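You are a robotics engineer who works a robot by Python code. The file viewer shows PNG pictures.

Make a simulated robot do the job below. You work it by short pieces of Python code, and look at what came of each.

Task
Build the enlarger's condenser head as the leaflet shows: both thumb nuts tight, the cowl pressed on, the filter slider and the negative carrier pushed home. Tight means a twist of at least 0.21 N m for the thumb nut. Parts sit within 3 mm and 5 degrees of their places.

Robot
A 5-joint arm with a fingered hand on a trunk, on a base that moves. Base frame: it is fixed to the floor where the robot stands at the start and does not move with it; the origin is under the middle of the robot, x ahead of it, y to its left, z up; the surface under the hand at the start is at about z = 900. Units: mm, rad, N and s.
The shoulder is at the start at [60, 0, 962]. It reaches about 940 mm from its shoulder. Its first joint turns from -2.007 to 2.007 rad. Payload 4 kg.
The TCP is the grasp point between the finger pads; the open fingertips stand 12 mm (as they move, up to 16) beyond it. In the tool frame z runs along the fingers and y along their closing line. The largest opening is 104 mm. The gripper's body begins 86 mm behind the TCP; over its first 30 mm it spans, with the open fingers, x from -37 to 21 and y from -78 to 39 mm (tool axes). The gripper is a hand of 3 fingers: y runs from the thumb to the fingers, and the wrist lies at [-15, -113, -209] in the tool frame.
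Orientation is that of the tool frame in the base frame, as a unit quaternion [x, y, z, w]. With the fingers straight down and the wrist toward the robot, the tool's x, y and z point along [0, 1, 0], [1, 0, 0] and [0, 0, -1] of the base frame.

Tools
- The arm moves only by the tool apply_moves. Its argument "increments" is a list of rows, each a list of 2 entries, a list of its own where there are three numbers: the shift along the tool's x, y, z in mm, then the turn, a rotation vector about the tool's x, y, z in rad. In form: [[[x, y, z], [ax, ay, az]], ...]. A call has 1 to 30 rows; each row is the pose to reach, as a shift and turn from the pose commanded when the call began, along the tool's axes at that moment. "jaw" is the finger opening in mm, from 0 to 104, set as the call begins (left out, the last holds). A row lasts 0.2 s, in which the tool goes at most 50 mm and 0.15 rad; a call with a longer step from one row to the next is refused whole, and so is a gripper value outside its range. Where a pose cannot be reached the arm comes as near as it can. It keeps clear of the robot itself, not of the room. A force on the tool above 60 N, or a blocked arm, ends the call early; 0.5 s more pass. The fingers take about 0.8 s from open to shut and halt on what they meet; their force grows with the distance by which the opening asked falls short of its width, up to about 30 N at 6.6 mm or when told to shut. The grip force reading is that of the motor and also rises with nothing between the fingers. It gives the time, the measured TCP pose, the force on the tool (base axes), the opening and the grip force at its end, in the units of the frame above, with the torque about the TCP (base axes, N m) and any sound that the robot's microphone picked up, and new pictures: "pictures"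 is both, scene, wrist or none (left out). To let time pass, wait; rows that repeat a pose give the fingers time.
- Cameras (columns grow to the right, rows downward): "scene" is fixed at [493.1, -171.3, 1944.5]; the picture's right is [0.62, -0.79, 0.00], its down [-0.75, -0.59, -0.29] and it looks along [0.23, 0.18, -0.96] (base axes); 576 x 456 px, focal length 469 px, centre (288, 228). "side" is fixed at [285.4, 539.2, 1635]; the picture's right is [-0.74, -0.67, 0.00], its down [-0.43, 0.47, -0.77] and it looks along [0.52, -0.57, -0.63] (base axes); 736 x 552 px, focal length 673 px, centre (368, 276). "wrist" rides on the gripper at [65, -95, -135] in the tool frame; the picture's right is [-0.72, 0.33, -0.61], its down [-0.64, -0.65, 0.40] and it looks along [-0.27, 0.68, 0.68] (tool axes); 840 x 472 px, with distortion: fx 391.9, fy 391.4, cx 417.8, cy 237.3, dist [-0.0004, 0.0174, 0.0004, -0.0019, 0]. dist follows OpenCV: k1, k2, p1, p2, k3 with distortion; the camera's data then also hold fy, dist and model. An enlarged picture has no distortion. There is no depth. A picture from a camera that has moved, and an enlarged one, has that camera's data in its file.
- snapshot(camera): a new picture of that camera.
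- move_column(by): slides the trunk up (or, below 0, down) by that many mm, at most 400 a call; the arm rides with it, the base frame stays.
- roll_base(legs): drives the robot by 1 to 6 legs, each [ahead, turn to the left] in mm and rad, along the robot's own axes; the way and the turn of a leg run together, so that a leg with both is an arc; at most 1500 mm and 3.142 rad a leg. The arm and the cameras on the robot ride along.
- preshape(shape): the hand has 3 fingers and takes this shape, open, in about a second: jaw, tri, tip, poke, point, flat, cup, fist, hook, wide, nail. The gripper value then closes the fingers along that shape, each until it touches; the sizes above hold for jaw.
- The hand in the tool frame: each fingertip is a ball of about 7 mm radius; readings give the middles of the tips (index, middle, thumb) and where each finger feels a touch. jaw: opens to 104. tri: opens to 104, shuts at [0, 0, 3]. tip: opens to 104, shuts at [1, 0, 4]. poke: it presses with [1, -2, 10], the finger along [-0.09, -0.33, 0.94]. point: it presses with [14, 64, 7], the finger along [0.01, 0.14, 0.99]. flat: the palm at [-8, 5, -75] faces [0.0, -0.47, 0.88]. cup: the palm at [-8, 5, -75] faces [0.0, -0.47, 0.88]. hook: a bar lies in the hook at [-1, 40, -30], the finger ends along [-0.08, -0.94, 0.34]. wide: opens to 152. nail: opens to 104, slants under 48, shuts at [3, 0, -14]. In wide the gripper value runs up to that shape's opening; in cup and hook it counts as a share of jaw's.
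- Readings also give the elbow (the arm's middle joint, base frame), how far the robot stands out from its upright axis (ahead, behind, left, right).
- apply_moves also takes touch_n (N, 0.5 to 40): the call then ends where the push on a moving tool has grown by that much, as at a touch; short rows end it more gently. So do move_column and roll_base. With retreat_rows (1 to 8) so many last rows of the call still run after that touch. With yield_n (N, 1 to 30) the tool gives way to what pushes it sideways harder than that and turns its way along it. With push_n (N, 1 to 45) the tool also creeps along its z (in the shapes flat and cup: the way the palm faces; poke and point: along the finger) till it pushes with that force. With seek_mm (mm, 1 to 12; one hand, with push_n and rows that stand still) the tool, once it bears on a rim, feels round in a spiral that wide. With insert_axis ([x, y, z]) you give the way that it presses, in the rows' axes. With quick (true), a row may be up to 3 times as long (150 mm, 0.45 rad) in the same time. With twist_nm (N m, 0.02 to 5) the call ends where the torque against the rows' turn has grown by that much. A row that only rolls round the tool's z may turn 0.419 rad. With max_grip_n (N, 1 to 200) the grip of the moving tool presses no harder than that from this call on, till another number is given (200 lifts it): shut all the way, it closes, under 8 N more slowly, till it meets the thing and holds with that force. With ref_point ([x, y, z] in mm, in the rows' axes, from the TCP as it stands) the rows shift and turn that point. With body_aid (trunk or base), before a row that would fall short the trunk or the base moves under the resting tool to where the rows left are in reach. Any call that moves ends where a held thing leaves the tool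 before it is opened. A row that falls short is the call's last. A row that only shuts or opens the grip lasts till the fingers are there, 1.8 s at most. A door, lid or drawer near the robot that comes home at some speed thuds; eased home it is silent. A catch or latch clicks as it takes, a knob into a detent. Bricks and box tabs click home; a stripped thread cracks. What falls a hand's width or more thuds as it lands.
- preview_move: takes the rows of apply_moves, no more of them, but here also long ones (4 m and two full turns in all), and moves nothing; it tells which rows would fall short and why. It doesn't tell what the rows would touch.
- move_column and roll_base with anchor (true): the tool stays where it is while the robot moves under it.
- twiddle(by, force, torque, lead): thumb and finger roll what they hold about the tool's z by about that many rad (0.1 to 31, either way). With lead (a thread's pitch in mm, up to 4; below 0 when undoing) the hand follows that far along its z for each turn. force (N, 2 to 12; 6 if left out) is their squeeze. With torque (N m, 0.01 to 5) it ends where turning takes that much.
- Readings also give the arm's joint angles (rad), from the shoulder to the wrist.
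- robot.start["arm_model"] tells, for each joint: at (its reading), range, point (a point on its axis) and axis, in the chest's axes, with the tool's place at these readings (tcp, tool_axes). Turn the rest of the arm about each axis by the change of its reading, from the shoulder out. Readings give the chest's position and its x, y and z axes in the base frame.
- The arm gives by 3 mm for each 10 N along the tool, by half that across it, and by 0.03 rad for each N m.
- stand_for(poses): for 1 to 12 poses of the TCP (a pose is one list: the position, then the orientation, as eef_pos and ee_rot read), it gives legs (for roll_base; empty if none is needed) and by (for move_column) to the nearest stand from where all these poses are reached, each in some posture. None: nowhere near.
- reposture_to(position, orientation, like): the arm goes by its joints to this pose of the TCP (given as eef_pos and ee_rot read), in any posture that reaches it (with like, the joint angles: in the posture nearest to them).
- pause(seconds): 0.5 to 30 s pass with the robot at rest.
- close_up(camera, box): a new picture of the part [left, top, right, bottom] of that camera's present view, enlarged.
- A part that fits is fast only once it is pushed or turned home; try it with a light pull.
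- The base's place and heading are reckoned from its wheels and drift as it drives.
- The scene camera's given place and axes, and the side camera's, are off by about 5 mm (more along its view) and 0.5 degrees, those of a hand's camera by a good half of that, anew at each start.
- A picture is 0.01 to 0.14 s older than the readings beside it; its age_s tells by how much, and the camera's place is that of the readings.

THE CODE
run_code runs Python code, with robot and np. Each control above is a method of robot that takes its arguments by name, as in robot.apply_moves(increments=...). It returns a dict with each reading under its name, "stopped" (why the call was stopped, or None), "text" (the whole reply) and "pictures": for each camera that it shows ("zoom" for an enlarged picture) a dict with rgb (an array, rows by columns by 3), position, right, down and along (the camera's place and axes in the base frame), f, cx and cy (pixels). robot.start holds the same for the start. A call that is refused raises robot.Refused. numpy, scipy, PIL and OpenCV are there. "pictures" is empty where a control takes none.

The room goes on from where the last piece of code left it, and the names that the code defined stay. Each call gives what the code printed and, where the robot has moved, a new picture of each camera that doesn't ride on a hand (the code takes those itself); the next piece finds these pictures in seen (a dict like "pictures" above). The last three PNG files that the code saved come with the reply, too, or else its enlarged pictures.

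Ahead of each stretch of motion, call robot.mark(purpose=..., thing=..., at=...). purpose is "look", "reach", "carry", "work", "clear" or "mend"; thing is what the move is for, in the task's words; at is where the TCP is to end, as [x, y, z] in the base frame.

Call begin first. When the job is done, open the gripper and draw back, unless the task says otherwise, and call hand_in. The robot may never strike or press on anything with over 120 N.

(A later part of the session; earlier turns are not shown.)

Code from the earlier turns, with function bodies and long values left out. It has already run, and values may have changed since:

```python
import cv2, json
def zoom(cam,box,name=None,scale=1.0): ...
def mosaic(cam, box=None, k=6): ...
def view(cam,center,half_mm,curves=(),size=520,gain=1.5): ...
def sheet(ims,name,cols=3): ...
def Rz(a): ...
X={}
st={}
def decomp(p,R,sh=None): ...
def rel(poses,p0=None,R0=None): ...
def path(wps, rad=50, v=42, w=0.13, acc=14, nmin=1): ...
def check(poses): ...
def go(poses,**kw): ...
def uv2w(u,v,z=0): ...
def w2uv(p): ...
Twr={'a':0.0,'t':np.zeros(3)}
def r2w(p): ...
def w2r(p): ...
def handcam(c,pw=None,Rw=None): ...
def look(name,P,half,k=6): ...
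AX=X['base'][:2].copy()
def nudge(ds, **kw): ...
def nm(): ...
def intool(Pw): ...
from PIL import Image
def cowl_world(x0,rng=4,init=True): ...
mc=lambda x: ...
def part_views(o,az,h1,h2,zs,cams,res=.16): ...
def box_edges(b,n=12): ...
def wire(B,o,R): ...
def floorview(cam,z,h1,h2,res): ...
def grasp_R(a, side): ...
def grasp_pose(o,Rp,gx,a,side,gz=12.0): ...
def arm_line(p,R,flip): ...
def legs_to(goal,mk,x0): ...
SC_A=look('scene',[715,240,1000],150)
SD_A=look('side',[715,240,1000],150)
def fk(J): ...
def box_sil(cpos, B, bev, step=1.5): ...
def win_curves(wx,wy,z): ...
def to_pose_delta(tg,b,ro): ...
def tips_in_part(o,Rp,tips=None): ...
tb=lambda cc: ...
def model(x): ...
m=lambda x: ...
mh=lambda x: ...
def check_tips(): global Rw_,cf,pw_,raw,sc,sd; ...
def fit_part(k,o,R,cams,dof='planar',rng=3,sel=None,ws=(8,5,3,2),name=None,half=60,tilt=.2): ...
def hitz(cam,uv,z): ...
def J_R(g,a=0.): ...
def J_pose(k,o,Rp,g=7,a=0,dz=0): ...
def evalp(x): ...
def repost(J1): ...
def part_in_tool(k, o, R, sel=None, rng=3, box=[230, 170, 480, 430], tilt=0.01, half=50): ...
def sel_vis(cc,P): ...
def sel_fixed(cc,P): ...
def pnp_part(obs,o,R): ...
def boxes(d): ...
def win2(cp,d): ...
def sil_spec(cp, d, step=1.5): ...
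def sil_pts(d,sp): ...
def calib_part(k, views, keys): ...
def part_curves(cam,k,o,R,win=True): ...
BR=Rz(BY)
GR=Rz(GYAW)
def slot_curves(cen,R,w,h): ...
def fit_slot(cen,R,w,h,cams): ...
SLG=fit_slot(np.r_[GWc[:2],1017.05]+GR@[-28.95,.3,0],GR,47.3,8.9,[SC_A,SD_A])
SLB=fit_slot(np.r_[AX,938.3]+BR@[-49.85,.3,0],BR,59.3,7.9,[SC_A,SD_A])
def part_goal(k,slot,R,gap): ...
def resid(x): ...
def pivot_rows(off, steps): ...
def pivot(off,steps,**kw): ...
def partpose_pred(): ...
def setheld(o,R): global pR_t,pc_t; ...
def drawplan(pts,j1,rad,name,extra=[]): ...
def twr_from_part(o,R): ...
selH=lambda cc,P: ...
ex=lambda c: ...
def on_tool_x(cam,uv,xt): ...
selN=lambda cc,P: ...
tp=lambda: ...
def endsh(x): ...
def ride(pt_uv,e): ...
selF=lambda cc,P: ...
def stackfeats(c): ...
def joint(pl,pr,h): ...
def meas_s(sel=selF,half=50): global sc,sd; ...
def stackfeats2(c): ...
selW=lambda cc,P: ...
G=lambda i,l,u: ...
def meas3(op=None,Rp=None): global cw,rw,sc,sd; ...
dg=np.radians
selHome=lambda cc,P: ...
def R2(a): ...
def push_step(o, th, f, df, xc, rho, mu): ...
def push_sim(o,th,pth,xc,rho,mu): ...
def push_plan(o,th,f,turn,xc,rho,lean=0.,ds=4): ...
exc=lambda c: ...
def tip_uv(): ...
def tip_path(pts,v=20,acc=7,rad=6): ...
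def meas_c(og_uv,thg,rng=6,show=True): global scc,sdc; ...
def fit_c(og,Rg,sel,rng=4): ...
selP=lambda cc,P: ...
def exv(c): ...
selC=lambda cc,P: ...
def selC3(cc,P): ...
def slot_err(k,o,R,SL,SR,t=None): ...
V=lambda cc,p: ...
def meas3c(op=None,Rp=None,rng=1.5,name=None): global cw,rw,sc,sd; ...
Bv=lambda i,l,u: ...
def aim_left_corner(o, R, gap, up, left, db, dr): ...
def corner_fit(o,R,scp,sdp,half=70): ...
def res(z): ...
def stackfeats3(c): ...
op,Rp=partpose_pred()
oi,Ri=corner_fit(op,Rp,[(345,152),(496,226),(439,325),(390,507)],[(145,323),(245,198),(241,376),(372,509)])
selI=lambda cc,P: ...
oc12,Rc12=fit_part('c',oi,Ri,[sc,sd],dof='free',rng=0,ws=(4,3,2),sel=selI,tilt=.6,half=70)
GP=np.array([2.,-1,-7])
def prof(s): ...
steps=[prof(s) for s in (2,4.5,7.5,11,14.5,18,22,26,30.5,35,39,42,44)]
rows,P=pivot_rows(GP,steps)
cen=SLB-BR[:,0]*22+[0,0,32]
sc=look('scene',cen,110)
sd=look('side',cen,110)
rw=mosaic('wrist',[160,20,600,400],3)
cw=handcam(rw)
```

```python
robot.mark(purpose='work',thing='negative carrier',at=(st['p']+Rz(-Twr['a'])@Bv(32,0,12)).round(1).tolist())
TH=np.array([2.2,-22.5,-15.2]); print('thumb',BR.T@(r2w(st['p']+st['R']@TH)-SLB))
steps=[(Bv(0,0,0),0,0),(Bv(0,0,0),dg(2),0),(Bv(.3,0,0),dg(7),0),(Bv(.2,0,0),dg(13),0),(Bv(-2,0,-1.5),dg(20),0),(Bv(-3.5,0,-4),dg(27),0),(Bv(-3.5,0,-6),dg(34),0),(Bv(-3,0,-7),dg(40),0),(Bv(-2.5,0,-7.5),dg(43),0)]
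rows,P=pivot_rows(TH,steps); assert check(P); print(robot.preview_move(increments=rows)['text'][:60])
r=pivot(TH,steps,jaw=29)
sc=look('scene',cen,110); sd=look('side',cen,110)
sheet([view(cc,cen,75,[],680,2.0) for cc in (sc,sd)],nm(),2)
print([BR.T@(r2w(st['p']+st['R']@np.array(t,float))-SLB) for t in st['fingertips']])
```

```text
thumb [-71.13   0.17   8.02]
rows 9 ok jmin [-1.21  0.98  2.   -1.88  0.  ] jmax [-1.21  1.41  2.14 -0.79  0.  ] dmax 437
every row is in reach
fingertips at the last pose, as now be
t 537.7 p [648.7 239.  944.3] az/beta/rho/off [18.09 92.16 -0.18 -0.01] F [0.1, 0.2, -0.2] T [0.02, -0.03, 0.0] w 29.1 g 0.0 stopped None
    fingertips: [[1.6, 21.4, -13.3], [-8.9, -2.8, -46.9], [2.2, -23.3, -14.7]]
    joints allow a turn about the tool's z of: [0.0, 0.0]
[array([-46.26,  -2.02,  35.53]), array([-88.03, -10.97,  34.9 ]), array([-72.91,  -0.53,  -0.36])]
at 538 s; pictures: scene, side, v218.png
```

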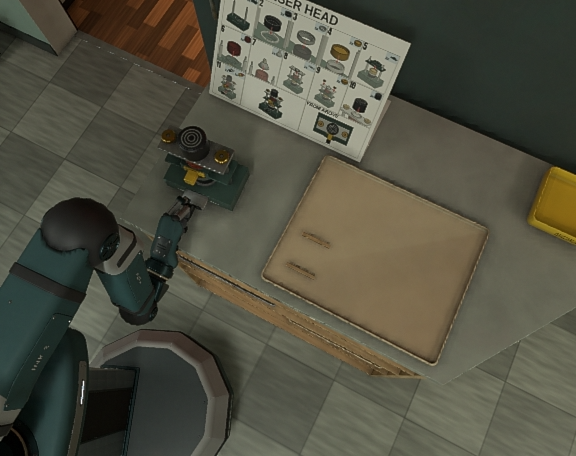

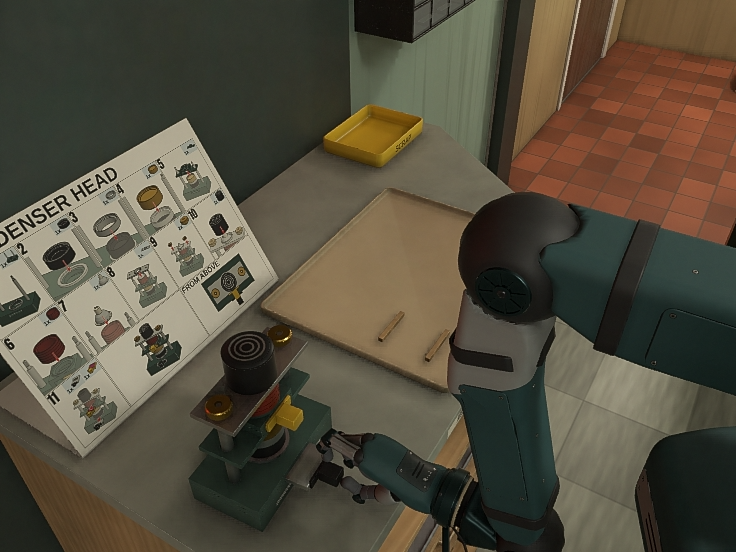

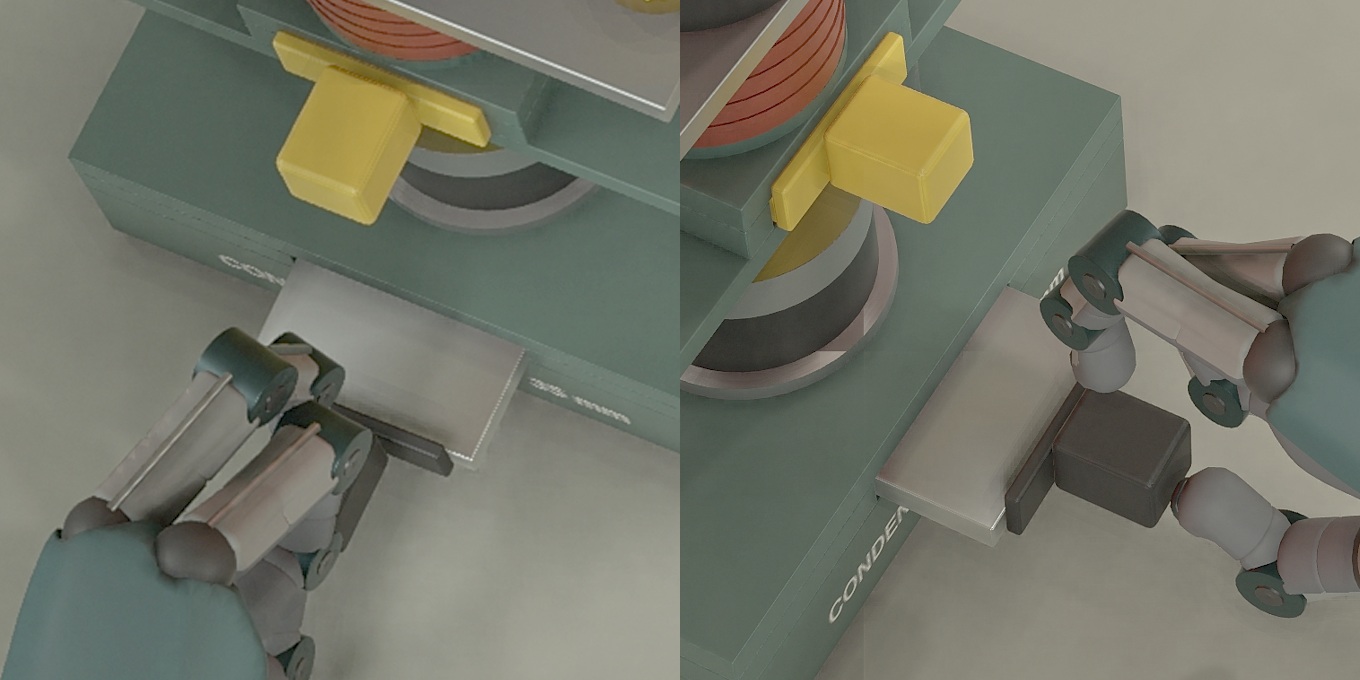

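```python
TH=np.array(st['fingertips'][2],float)
steps=[(Bv(s,.4*min(1,s/24),1.2*min(1,s/24)),dg(5)*min(1,s/28),0) for s in (2,5,9,13,17,21,25,27.5,29)]
rows,P=pivot_rows(TH,steps); assert check(P); print(robot.preview_move(increments=rows)['text'][:60])
r=pivot(TH,steps,touch_n=3)
print([BR.T@(r2w(st['p']+st['R']@np.array(t,float))-SLB) for t in st['fingertips']])
sc=look('scene',cen,110); sd=look('side',cen,110)
sheet([view(cc,cen+BR[:,0]*10,65,[],680,2.0) for cc in (sc,sd)],nm(),2)
```

```text
rows 9 ok jmin [-1.21  1.41  1.89 -1.89 -0.  ] jmax [-1.21  1.45  1.99 -1.88 -0.  ] dmax 468
every row is in reach
fingertips at the last pose, as now be
t 539.7 p [672.9 249.6 948.7] az/beta/rho/off [18.46 97.33 -0.27 -0.21] F [-0.5, -0.5, 0.6] T [0.01, 0.03, 0.0] w 29.1 g 0.0 stopped None
    fingertips: [[1.6, 21.4, -13.3], [-8.9, -2.8, -46.9], [2.2, -23.3, -14.7]]
    touch: [-, -, [-2.2, -16.6, -6.6]]
    joints allow a turn about the tool's z of: [0.0, 0.0]
[array([-22.16,  -0.34,  39.94]), array([-63.68,  -9.4 ,  35.59]), array([-45.48,   0.93,   1.79])]
at 540 s; pictures: scene, side, v219.png
```

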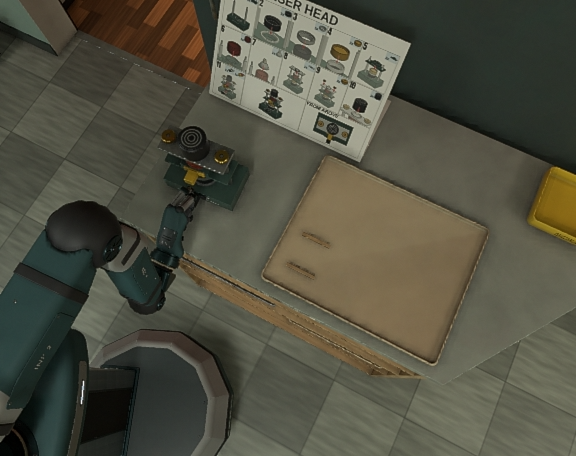

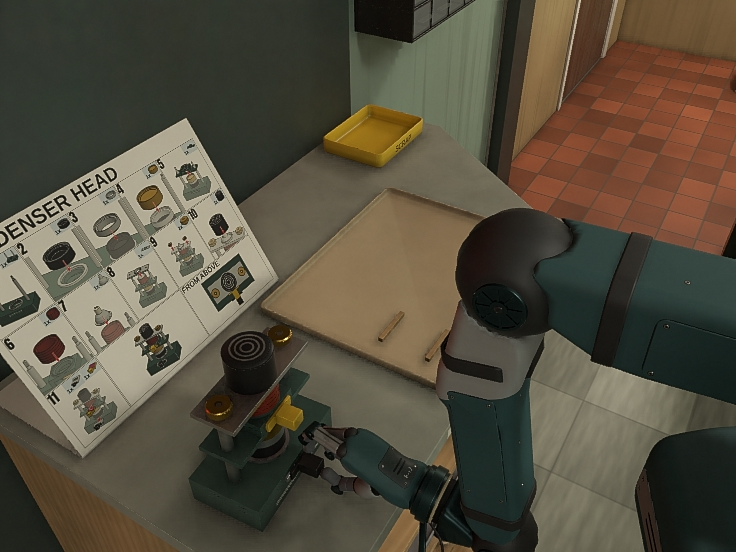

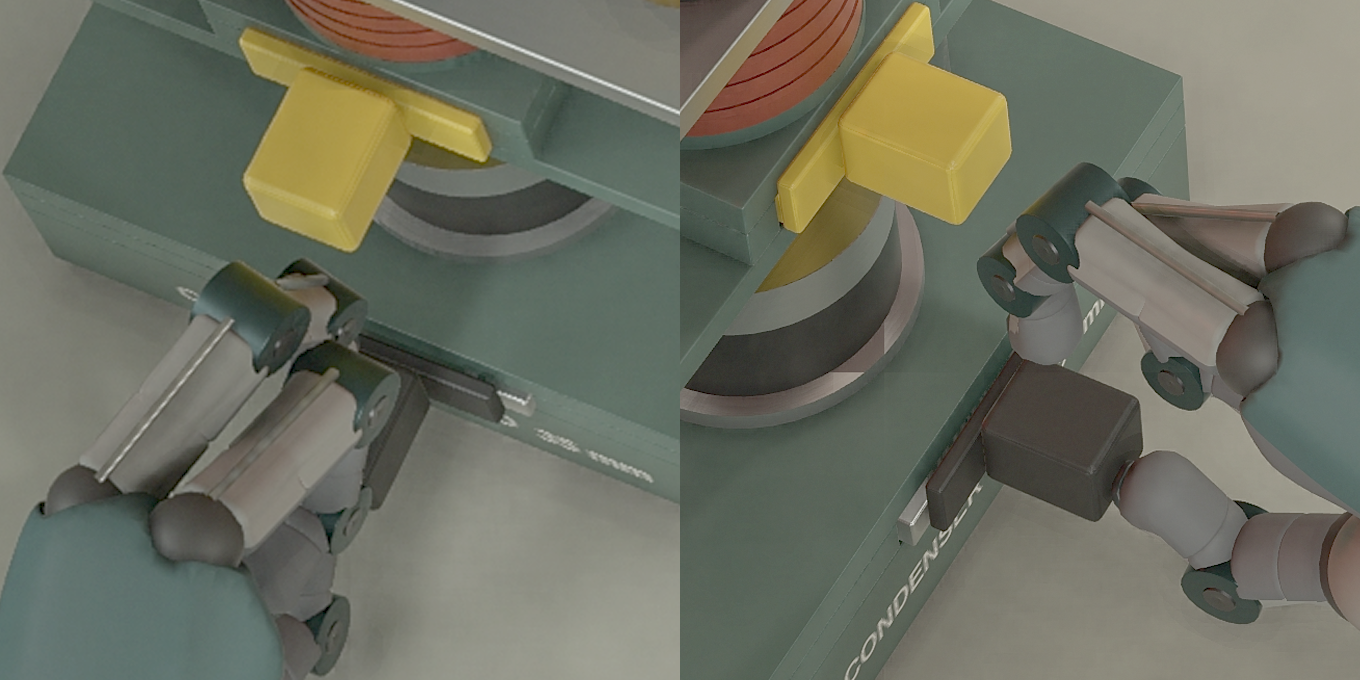

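```python
steps=[(Bv(s,0,0),0,0) for s in (1,2,2.8,3.5,4.2,4.9,5.6,6.3,7,7.7)]
r=pivot(TH,steps,touch_n=3.5)
print([BR.T@(r2w(st['p']+st['R']@np.array(t,float))-SLB) for t in st['fingertips']])
sc=look('scene',cen,110); sd=look('side',cen,110)
oh,Rh=part_goal('c',SLB,BR,-81.0)
selHome=lambda cc,P:(P[:,0]>51)&((P[:,1]>12) if cc.name=='scene' else (P[:,1]<0))
oc20,Rc20=fit_part('c',oh,Rh,[sc,sd],dof='planar',rng=2,sel=selHome,half=60); print('window centre minus axis (in,left)',BR.T@(oc20-np.r_[AX[:2],oc20[2]]))
```

```text
t 541.6 p [675.3 249.4 948.7] az/beta/rho/off [18.38 97.   -0.25 -0.26] F [-2.0, -0.8, 0.3] T [-0.03, 0.0, -0.02] w 29.7 g 0.0 stopped stopped in row 6: the force on the tool changed by as much as was asked; the commanded pose now lies on the row's line, as far along as the tool got
    fingertips: [[1.4, 21.8, -14.4], [-8.9, -2.8, -46.9], [2.2, -23.3, -14.7]]
    touch: [-, -, [-1.9, -17.4, -7.5]]
    joints allow a turn about the tool's z of: [0.0, 0.0]
    stopped in row 6: the force on the tool changed by as much as was asked; the commanded pose now lies on the row's line, as far along as the tool got
[array([-20.59,  -1.53,  40.85]), array([-61.39, -10.34,  35.83]), array([-43.36,  -0.03,   1.94])]
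  med res 0.51 px n 33 inl 0.76
part c [727.46 246.29 934.11] yaw/pitch/roll [-162.58    0.      0.  ]
window centre minus axis (in,left) [-0.67  1.67  0.  ]
at 542 s; pictures: scene, side, v220.png
```

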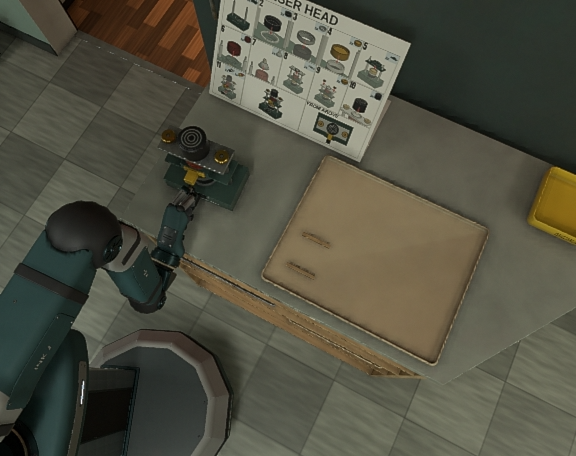

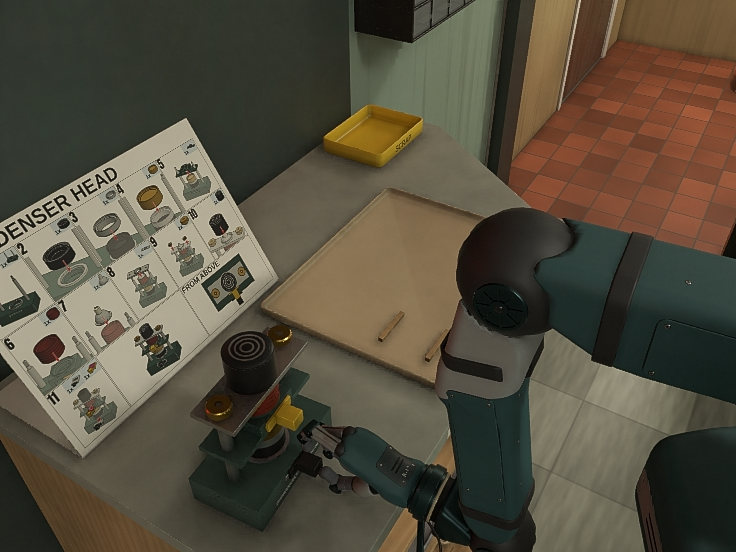

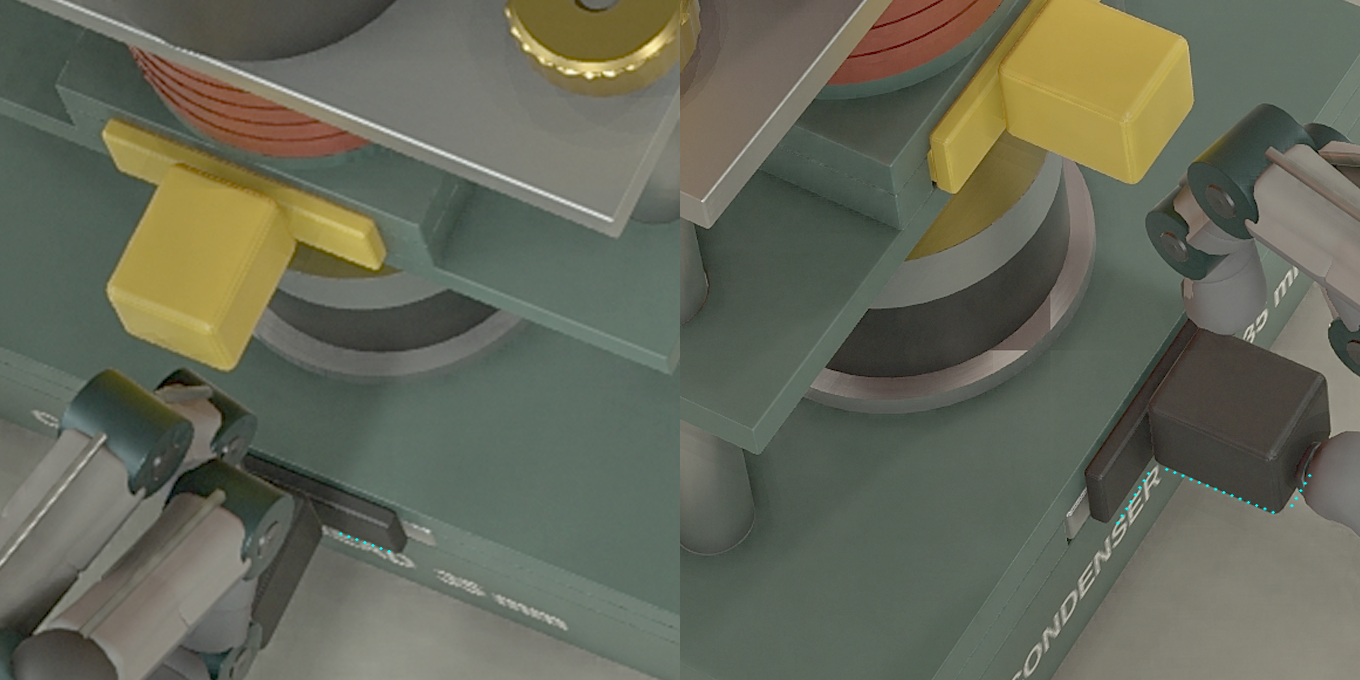

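```python
az0,b0_,r0_,_=decomp(st['p'],st['R'])
pe=w2r(uv2w(600,-50,1040))
robot.mark(purpose='clear',thing='negative carrier',at=pe.round(1).tolist())
w1=st['p']+Rz(-Twr['a'])@Bv(-28,0,4); w2=st['p']+Rz(-Twr['a'])@Bv(-62,-22,48)
Pall=path([np.r_[w1,b0_-.02,0],np.r_[w2,dg(84),0],np.r_[pe,dg(62),0]],rad=25,v=36,acc=9); assert check(Pall)
print(np.array([np.r_[w2uv(r2w(q)),np.degrees(decomp(q,R_)[1])] for q,R_ in Pall]).round(0))
P=path([np.r_[w1,b0_-.02,0],np.r_[w2,dg(84),0]],rad=20,v=32,acc=9); assert check(P); r=go(P)
P=path([np.r_[pe,dg(62),0]],v=36,acc=12); assert check(P); r=go(P,jaw=80)
sc=look('scene',[715,240,1000],150); sd=look('side',[715,240,1000],150)
sheet([view(cc,[705,238,1005],125,[],760,1.8) for cc in (sc,sd)],nm(),2)
```

```text
rows 9 ok jmin [-1.21  0.73  1.92 -1.92 -0.  ] jmax [-0.9   1.44  2.46 -1.13  0.  ] dmax 459
[[ 684.   96.  954.   97.]
 [ 668.   92.  961.   95.]
 [ 650.   82.  977.   90.]
 [ 633.   63. 1000.   83.]
 [ 623.   32. 1013.   77.]
 [ 614.   -1. 1024.   71.]
 [ 607.  -25. 1032.   67.]
 [ 602.  -42. 1037.   64.]
 [ 600.  -50. 1040.   62.]]
rows 6 ok jmin [-1.21  1.16  1.91 -1.92 -0.  ] jmax [-1.16  1.44  2.28 -1.77  0.  ] dmax 461
t 543.3 p [626.2 208.3 996.4] az/beta/rho/off [15.61 84.49  0.24 -0.32] F [0.6, -0.5, -0.1] T [-0.02, -0.01, 0.0] w 29.9 g 0.1 stopped None
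    fingertips: [[1.4, 21.8, -14.4], [-8.9, -2.8, -46.9], [1.7, -22.0, -15.2]]
    joints allow a turn about the tool's z of: [0.0, 0.0]
rows 6 ok jmin [-1.14  0.73  2.3  -1.73 -0.  ] jmax [-0.9   1.13  2.46 -1.13  0.  ] dmax 351
t 544.6 p [ 626.1  197.2 1000. ] az/beta/rho/off [14.24 82.66  0.24 -0.09] F [-0.3, -0.2, 0.5] T [-0.03, -0.01, 0.01] w 83.4 g 0.1 stopped None
    fingertips: [[-0.8, 46.9, 3.6], [-8.9, -2.8, -46.9], [-0.3, -48.9, 3.0]]
    out of reach, approached as far as the arm can: row 2 (row 2: the arm would meet the robot's body; short by 23.0 mm and 0.07 rad)
    joints allow a turn about the tool's z of: [0.0, 0.0]
at 545 s; pictures: scene, side, v221.png
```

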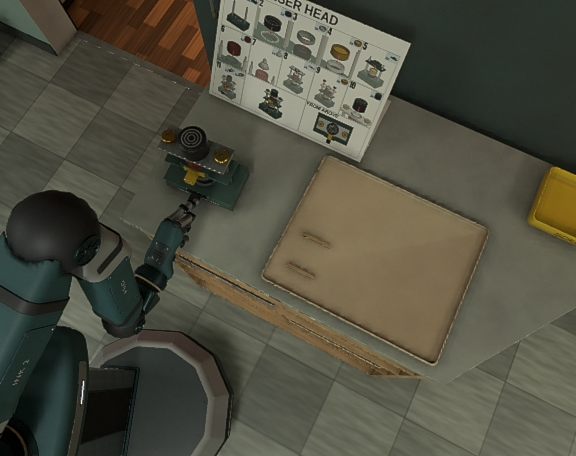

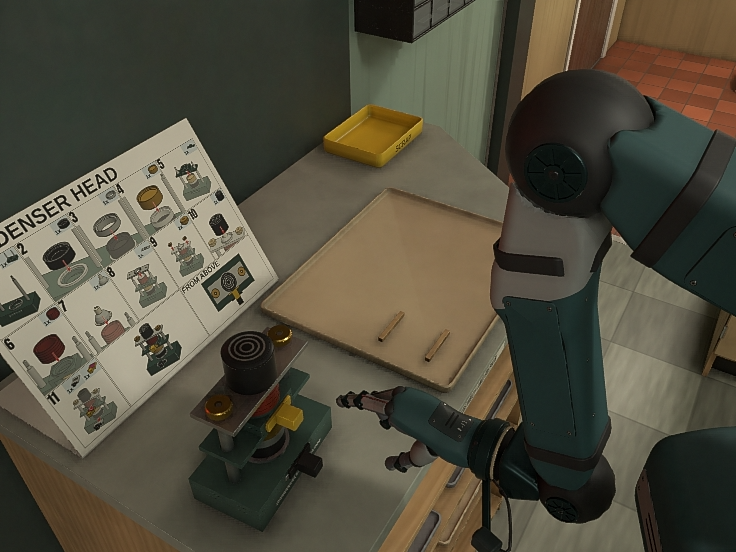

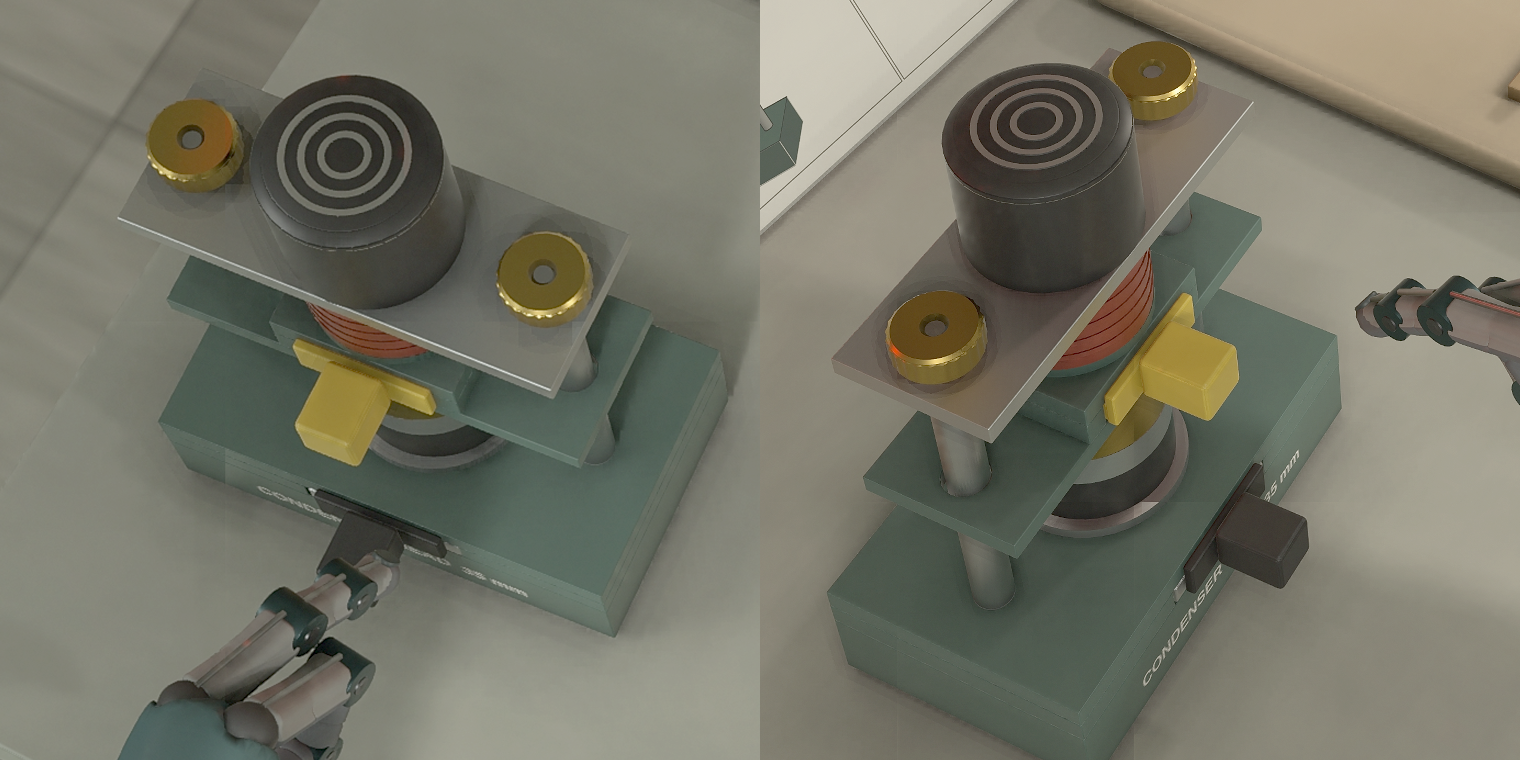

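```python
pe=w2r(uv2w(650,-90,1075))
P=path([np.r_[w2r(uv2w(640,0,1030)),dg(70),0],np.r_[pe,dg(55),0]],rad=40,v=36,acc=12); assert check(P)
pv=robot.preview_move(increments=rel(P))['text']; print(pv[:200])
gap=min(np.linalg.norm(w2uv(r2w(q+R_@np.array([0,47,10.])))[:2]-[738,30]) for q,R_ in P); print('index to the top plate corner',gap)
if pv.startswith('every row') and gap>35:
    robot.mark(purpose='clear',thing='negative carrier',at=pe.round(1).tolist()); r=go(P)
sc=look('scene',[715,240,1000],150); sd=look('side',[715,240,1000],150)
oh,Rh=part_goal('c',SLB,BR,-81.0)
selHome=lambda cc,P:(P[:,0]>56)
oc20,Rc20=fit_part('c',oh,Rh,[sc,sd],dof='free',rng=1.5,ws=(4,3,2),sel=selHome,half=60,tilt=.02); print('carrier: handle offset from home (in,left,up)',BR.T@(oc20+Rc20@[67,0,9]-(oh+Rh@[67,0,9])))
oh,Rh=part_goal('s',SLG,GR,-52.2)
o21,R21=fit_part('s',oh,Rh,[sc,sd],dof='free',rng=1.5,ws=(4,3,2),sel=lambda cc,P:P[:,0]>35,half=60,tilt=.02); print('slider: handle offset from home (in,left,up)',GR.T@(o21+R21@[46,0,9]-(oh+Rh@[46,0,9])))
```

```text
rows 7 ok jmin [-1.12  0.59  2.28 -1.67  0.  ] jmax [-0.85  1.09  2.37 -0.69  0.  ] dmax 358
every row is in reach
fingertips at the last pose, as now bent (base frame): [[729.0, 57.0, 1082.0], [665.0, 51.0, 1115.0], [638.0, 61.0, 1054.0]]
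index to the top plate corner 59.80626632959228
t 546.5 p [ 683.1   61.5 1071.2] az/beta/rho/off [-1.79 54.99  0.26 -0.22] F [1.1, 0.2, -0.2] T [0.0, -0.02, -0.01] w 83.5 g 0.1 stopped None
    fingertips: [[-0.8, 46.9, 3.6], [-8.9, -2.8, -46.9], [-0.3, -48.9, 3.0]]
    joints allow a turn about the tool's z of: [0.0, 0.0]
  med res 0.37 px n 88 inl 0.89
part c [729.2  244.   933.63] yaw/pitch/roll [-164.68    0.09    0.12]
carrier: handle offset from home (in,left,up) [-0.29 -0.7  -0.59]
  med res 0.13 px n 86 inl 1.00
part s [ 729.75  244.72 1012.34] yaw/pitch/roll [-164.55    0.19    0.36]
slider: handle offset from home (in,left,up) [ 0.64 -0.22 -0.55]
at 546 s; pictures: scene, side, v222.png, v223.png
```

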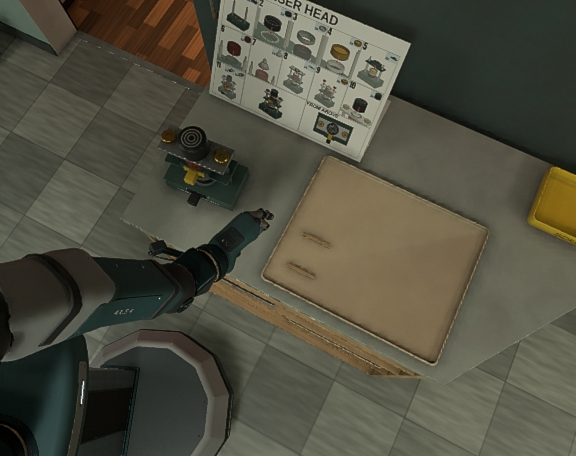

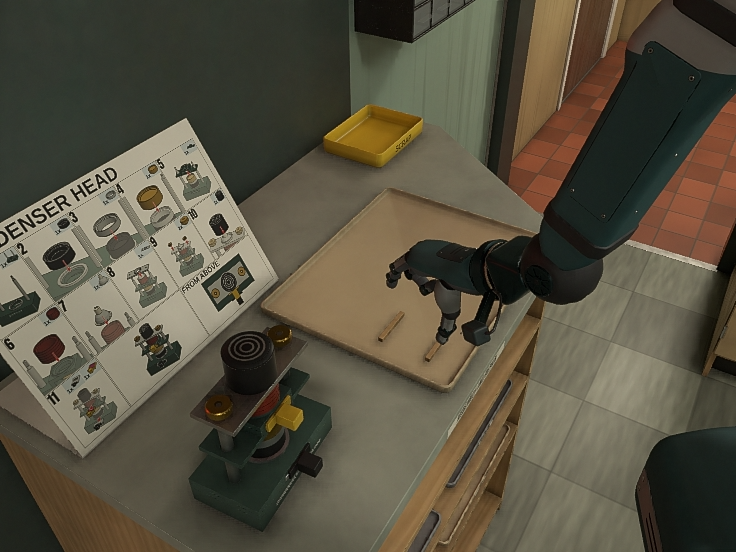

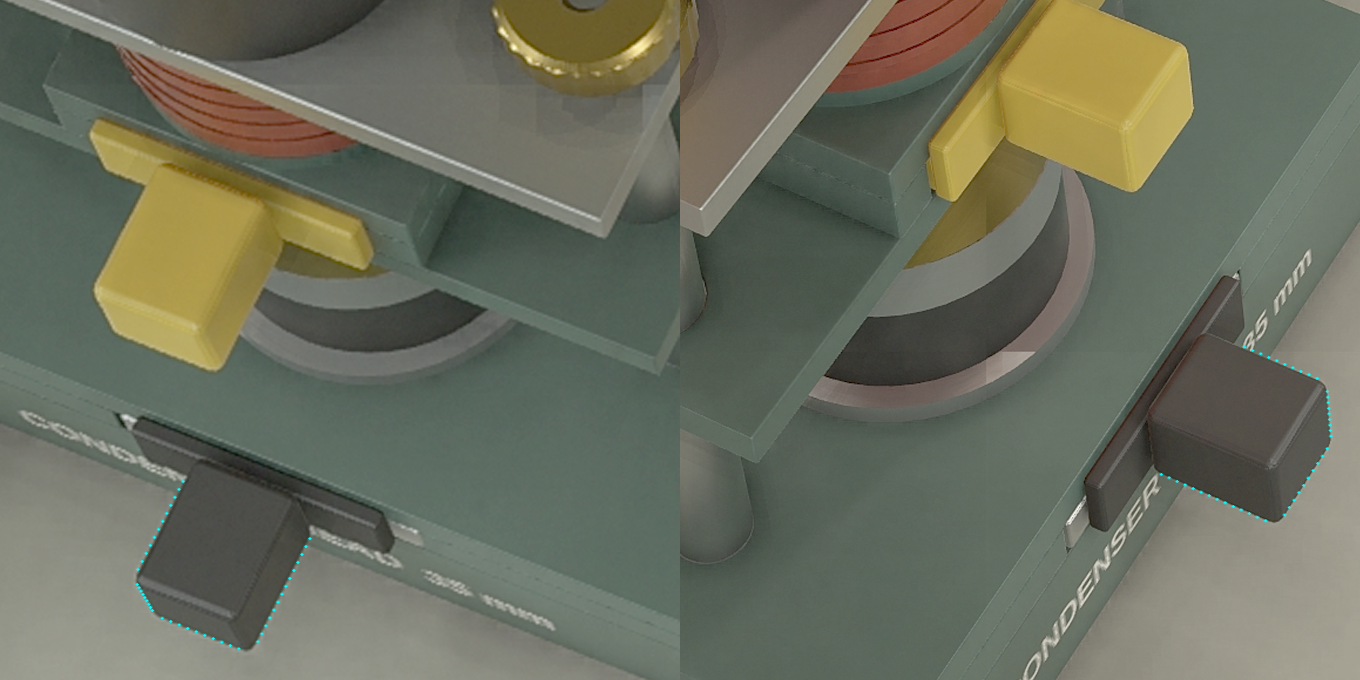

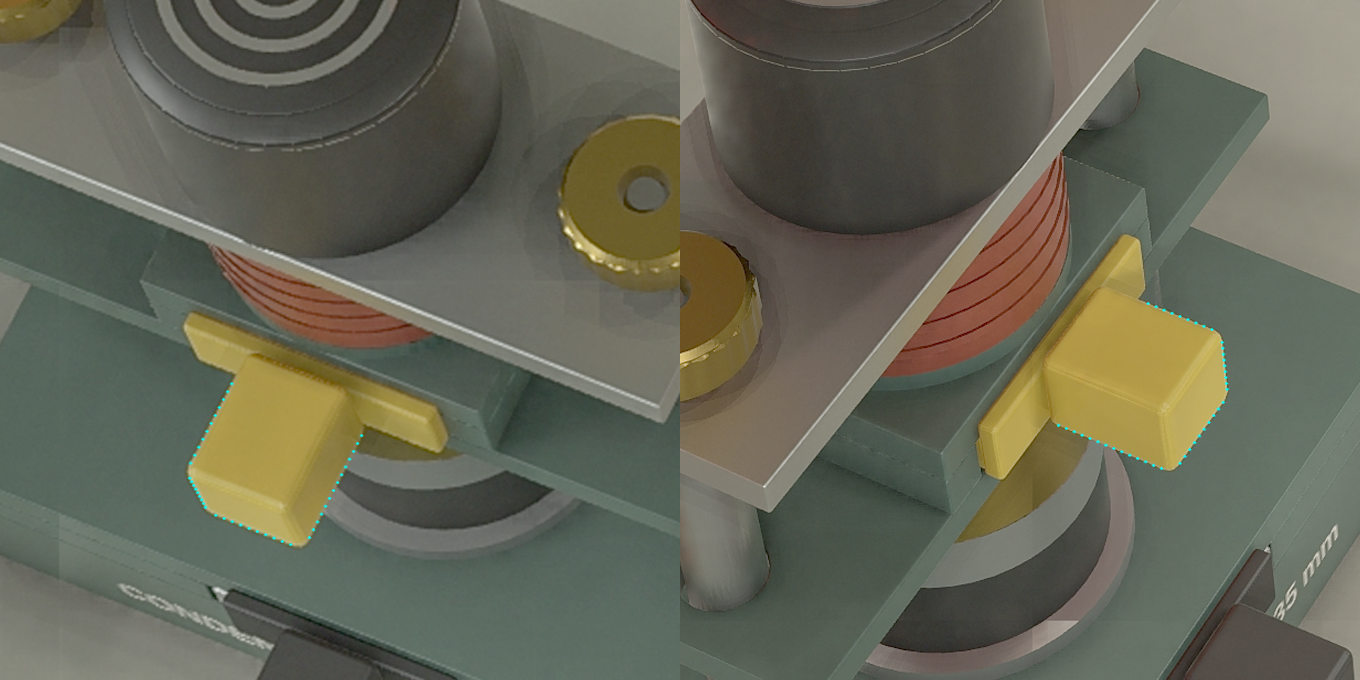

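```python
a=zoom('scene',[208,60,304,136])['rgb']; b=zoom('side',[60,310,200,440])['rgb']
ims=[cv2.resize((255*(i/255.)**(1/1.5)).astype(np.uint8),(700,600)) for i in (a,b)]
Image.fromarray(np.hstack(ims)).save(nm())
for old,new in ((SC_A,sc),(SD_A,sd)):
    for nme,q in (('cowl top',np.r_[AX[:2],1116]),('base corner',X['base'][:3]+Rz(X['base'][3])@[-49,-80 if old is SC_A else 80,0])):
        A=cv2.cvtColor(view(old,q,22,[],220,1.5),cv2.COLOR_RGB2GRAY).astype('f4'); B=cv2.cvtColor(view(new,q,22,[],220,1.5),cv2.COLOR_RGB2GRAY).astype('f4')
        sh_,c_=cv2.phaseCorrelate(A,B,cv2.createHanningWindow((220,220),cv2.CV_32F)); print(old.name,nme,'shift mm',np.round(np.array(sh_)*.2,2),round(c_,2))
```

```text
scene cowl top shift mm [0.13 0.12] 0.99
scene base corner shift mm [0.11 0.1 ] 0.7
side cowl top shift mm [0.11 0.09] 0.95
side base corner shift mm [0.09 0.13] 0.66
at 546 s; pictures: v224.png
```

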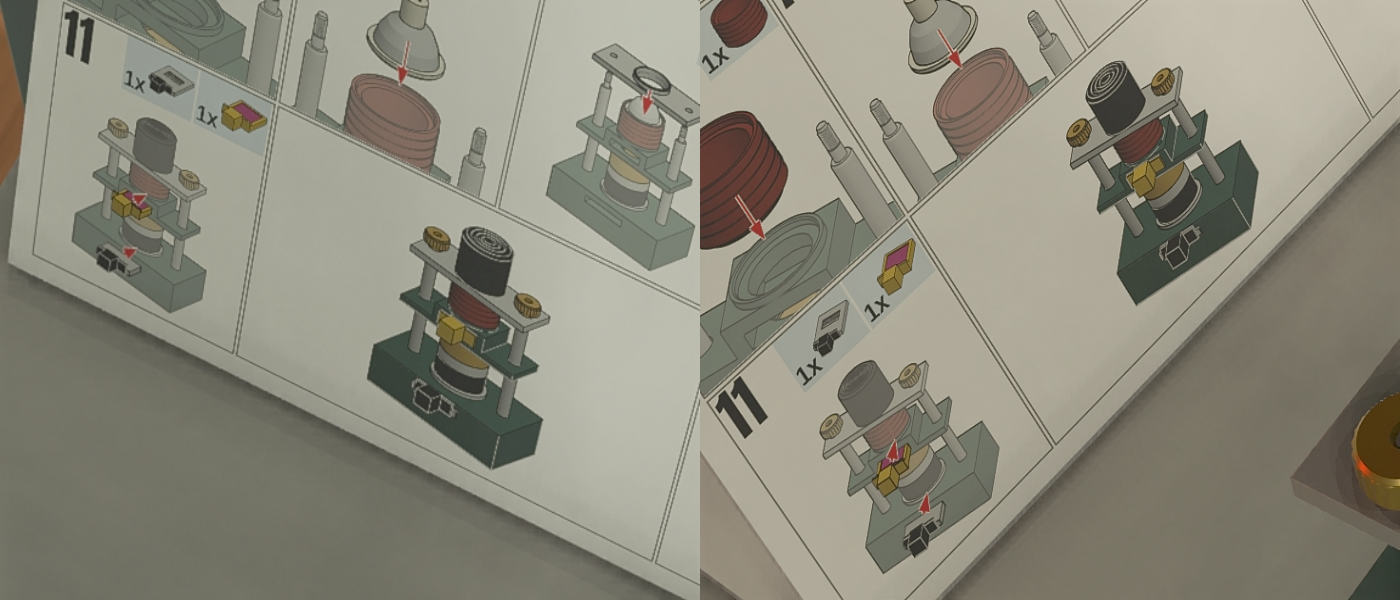

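Request:
hand_in()

```text
Handed in.
```

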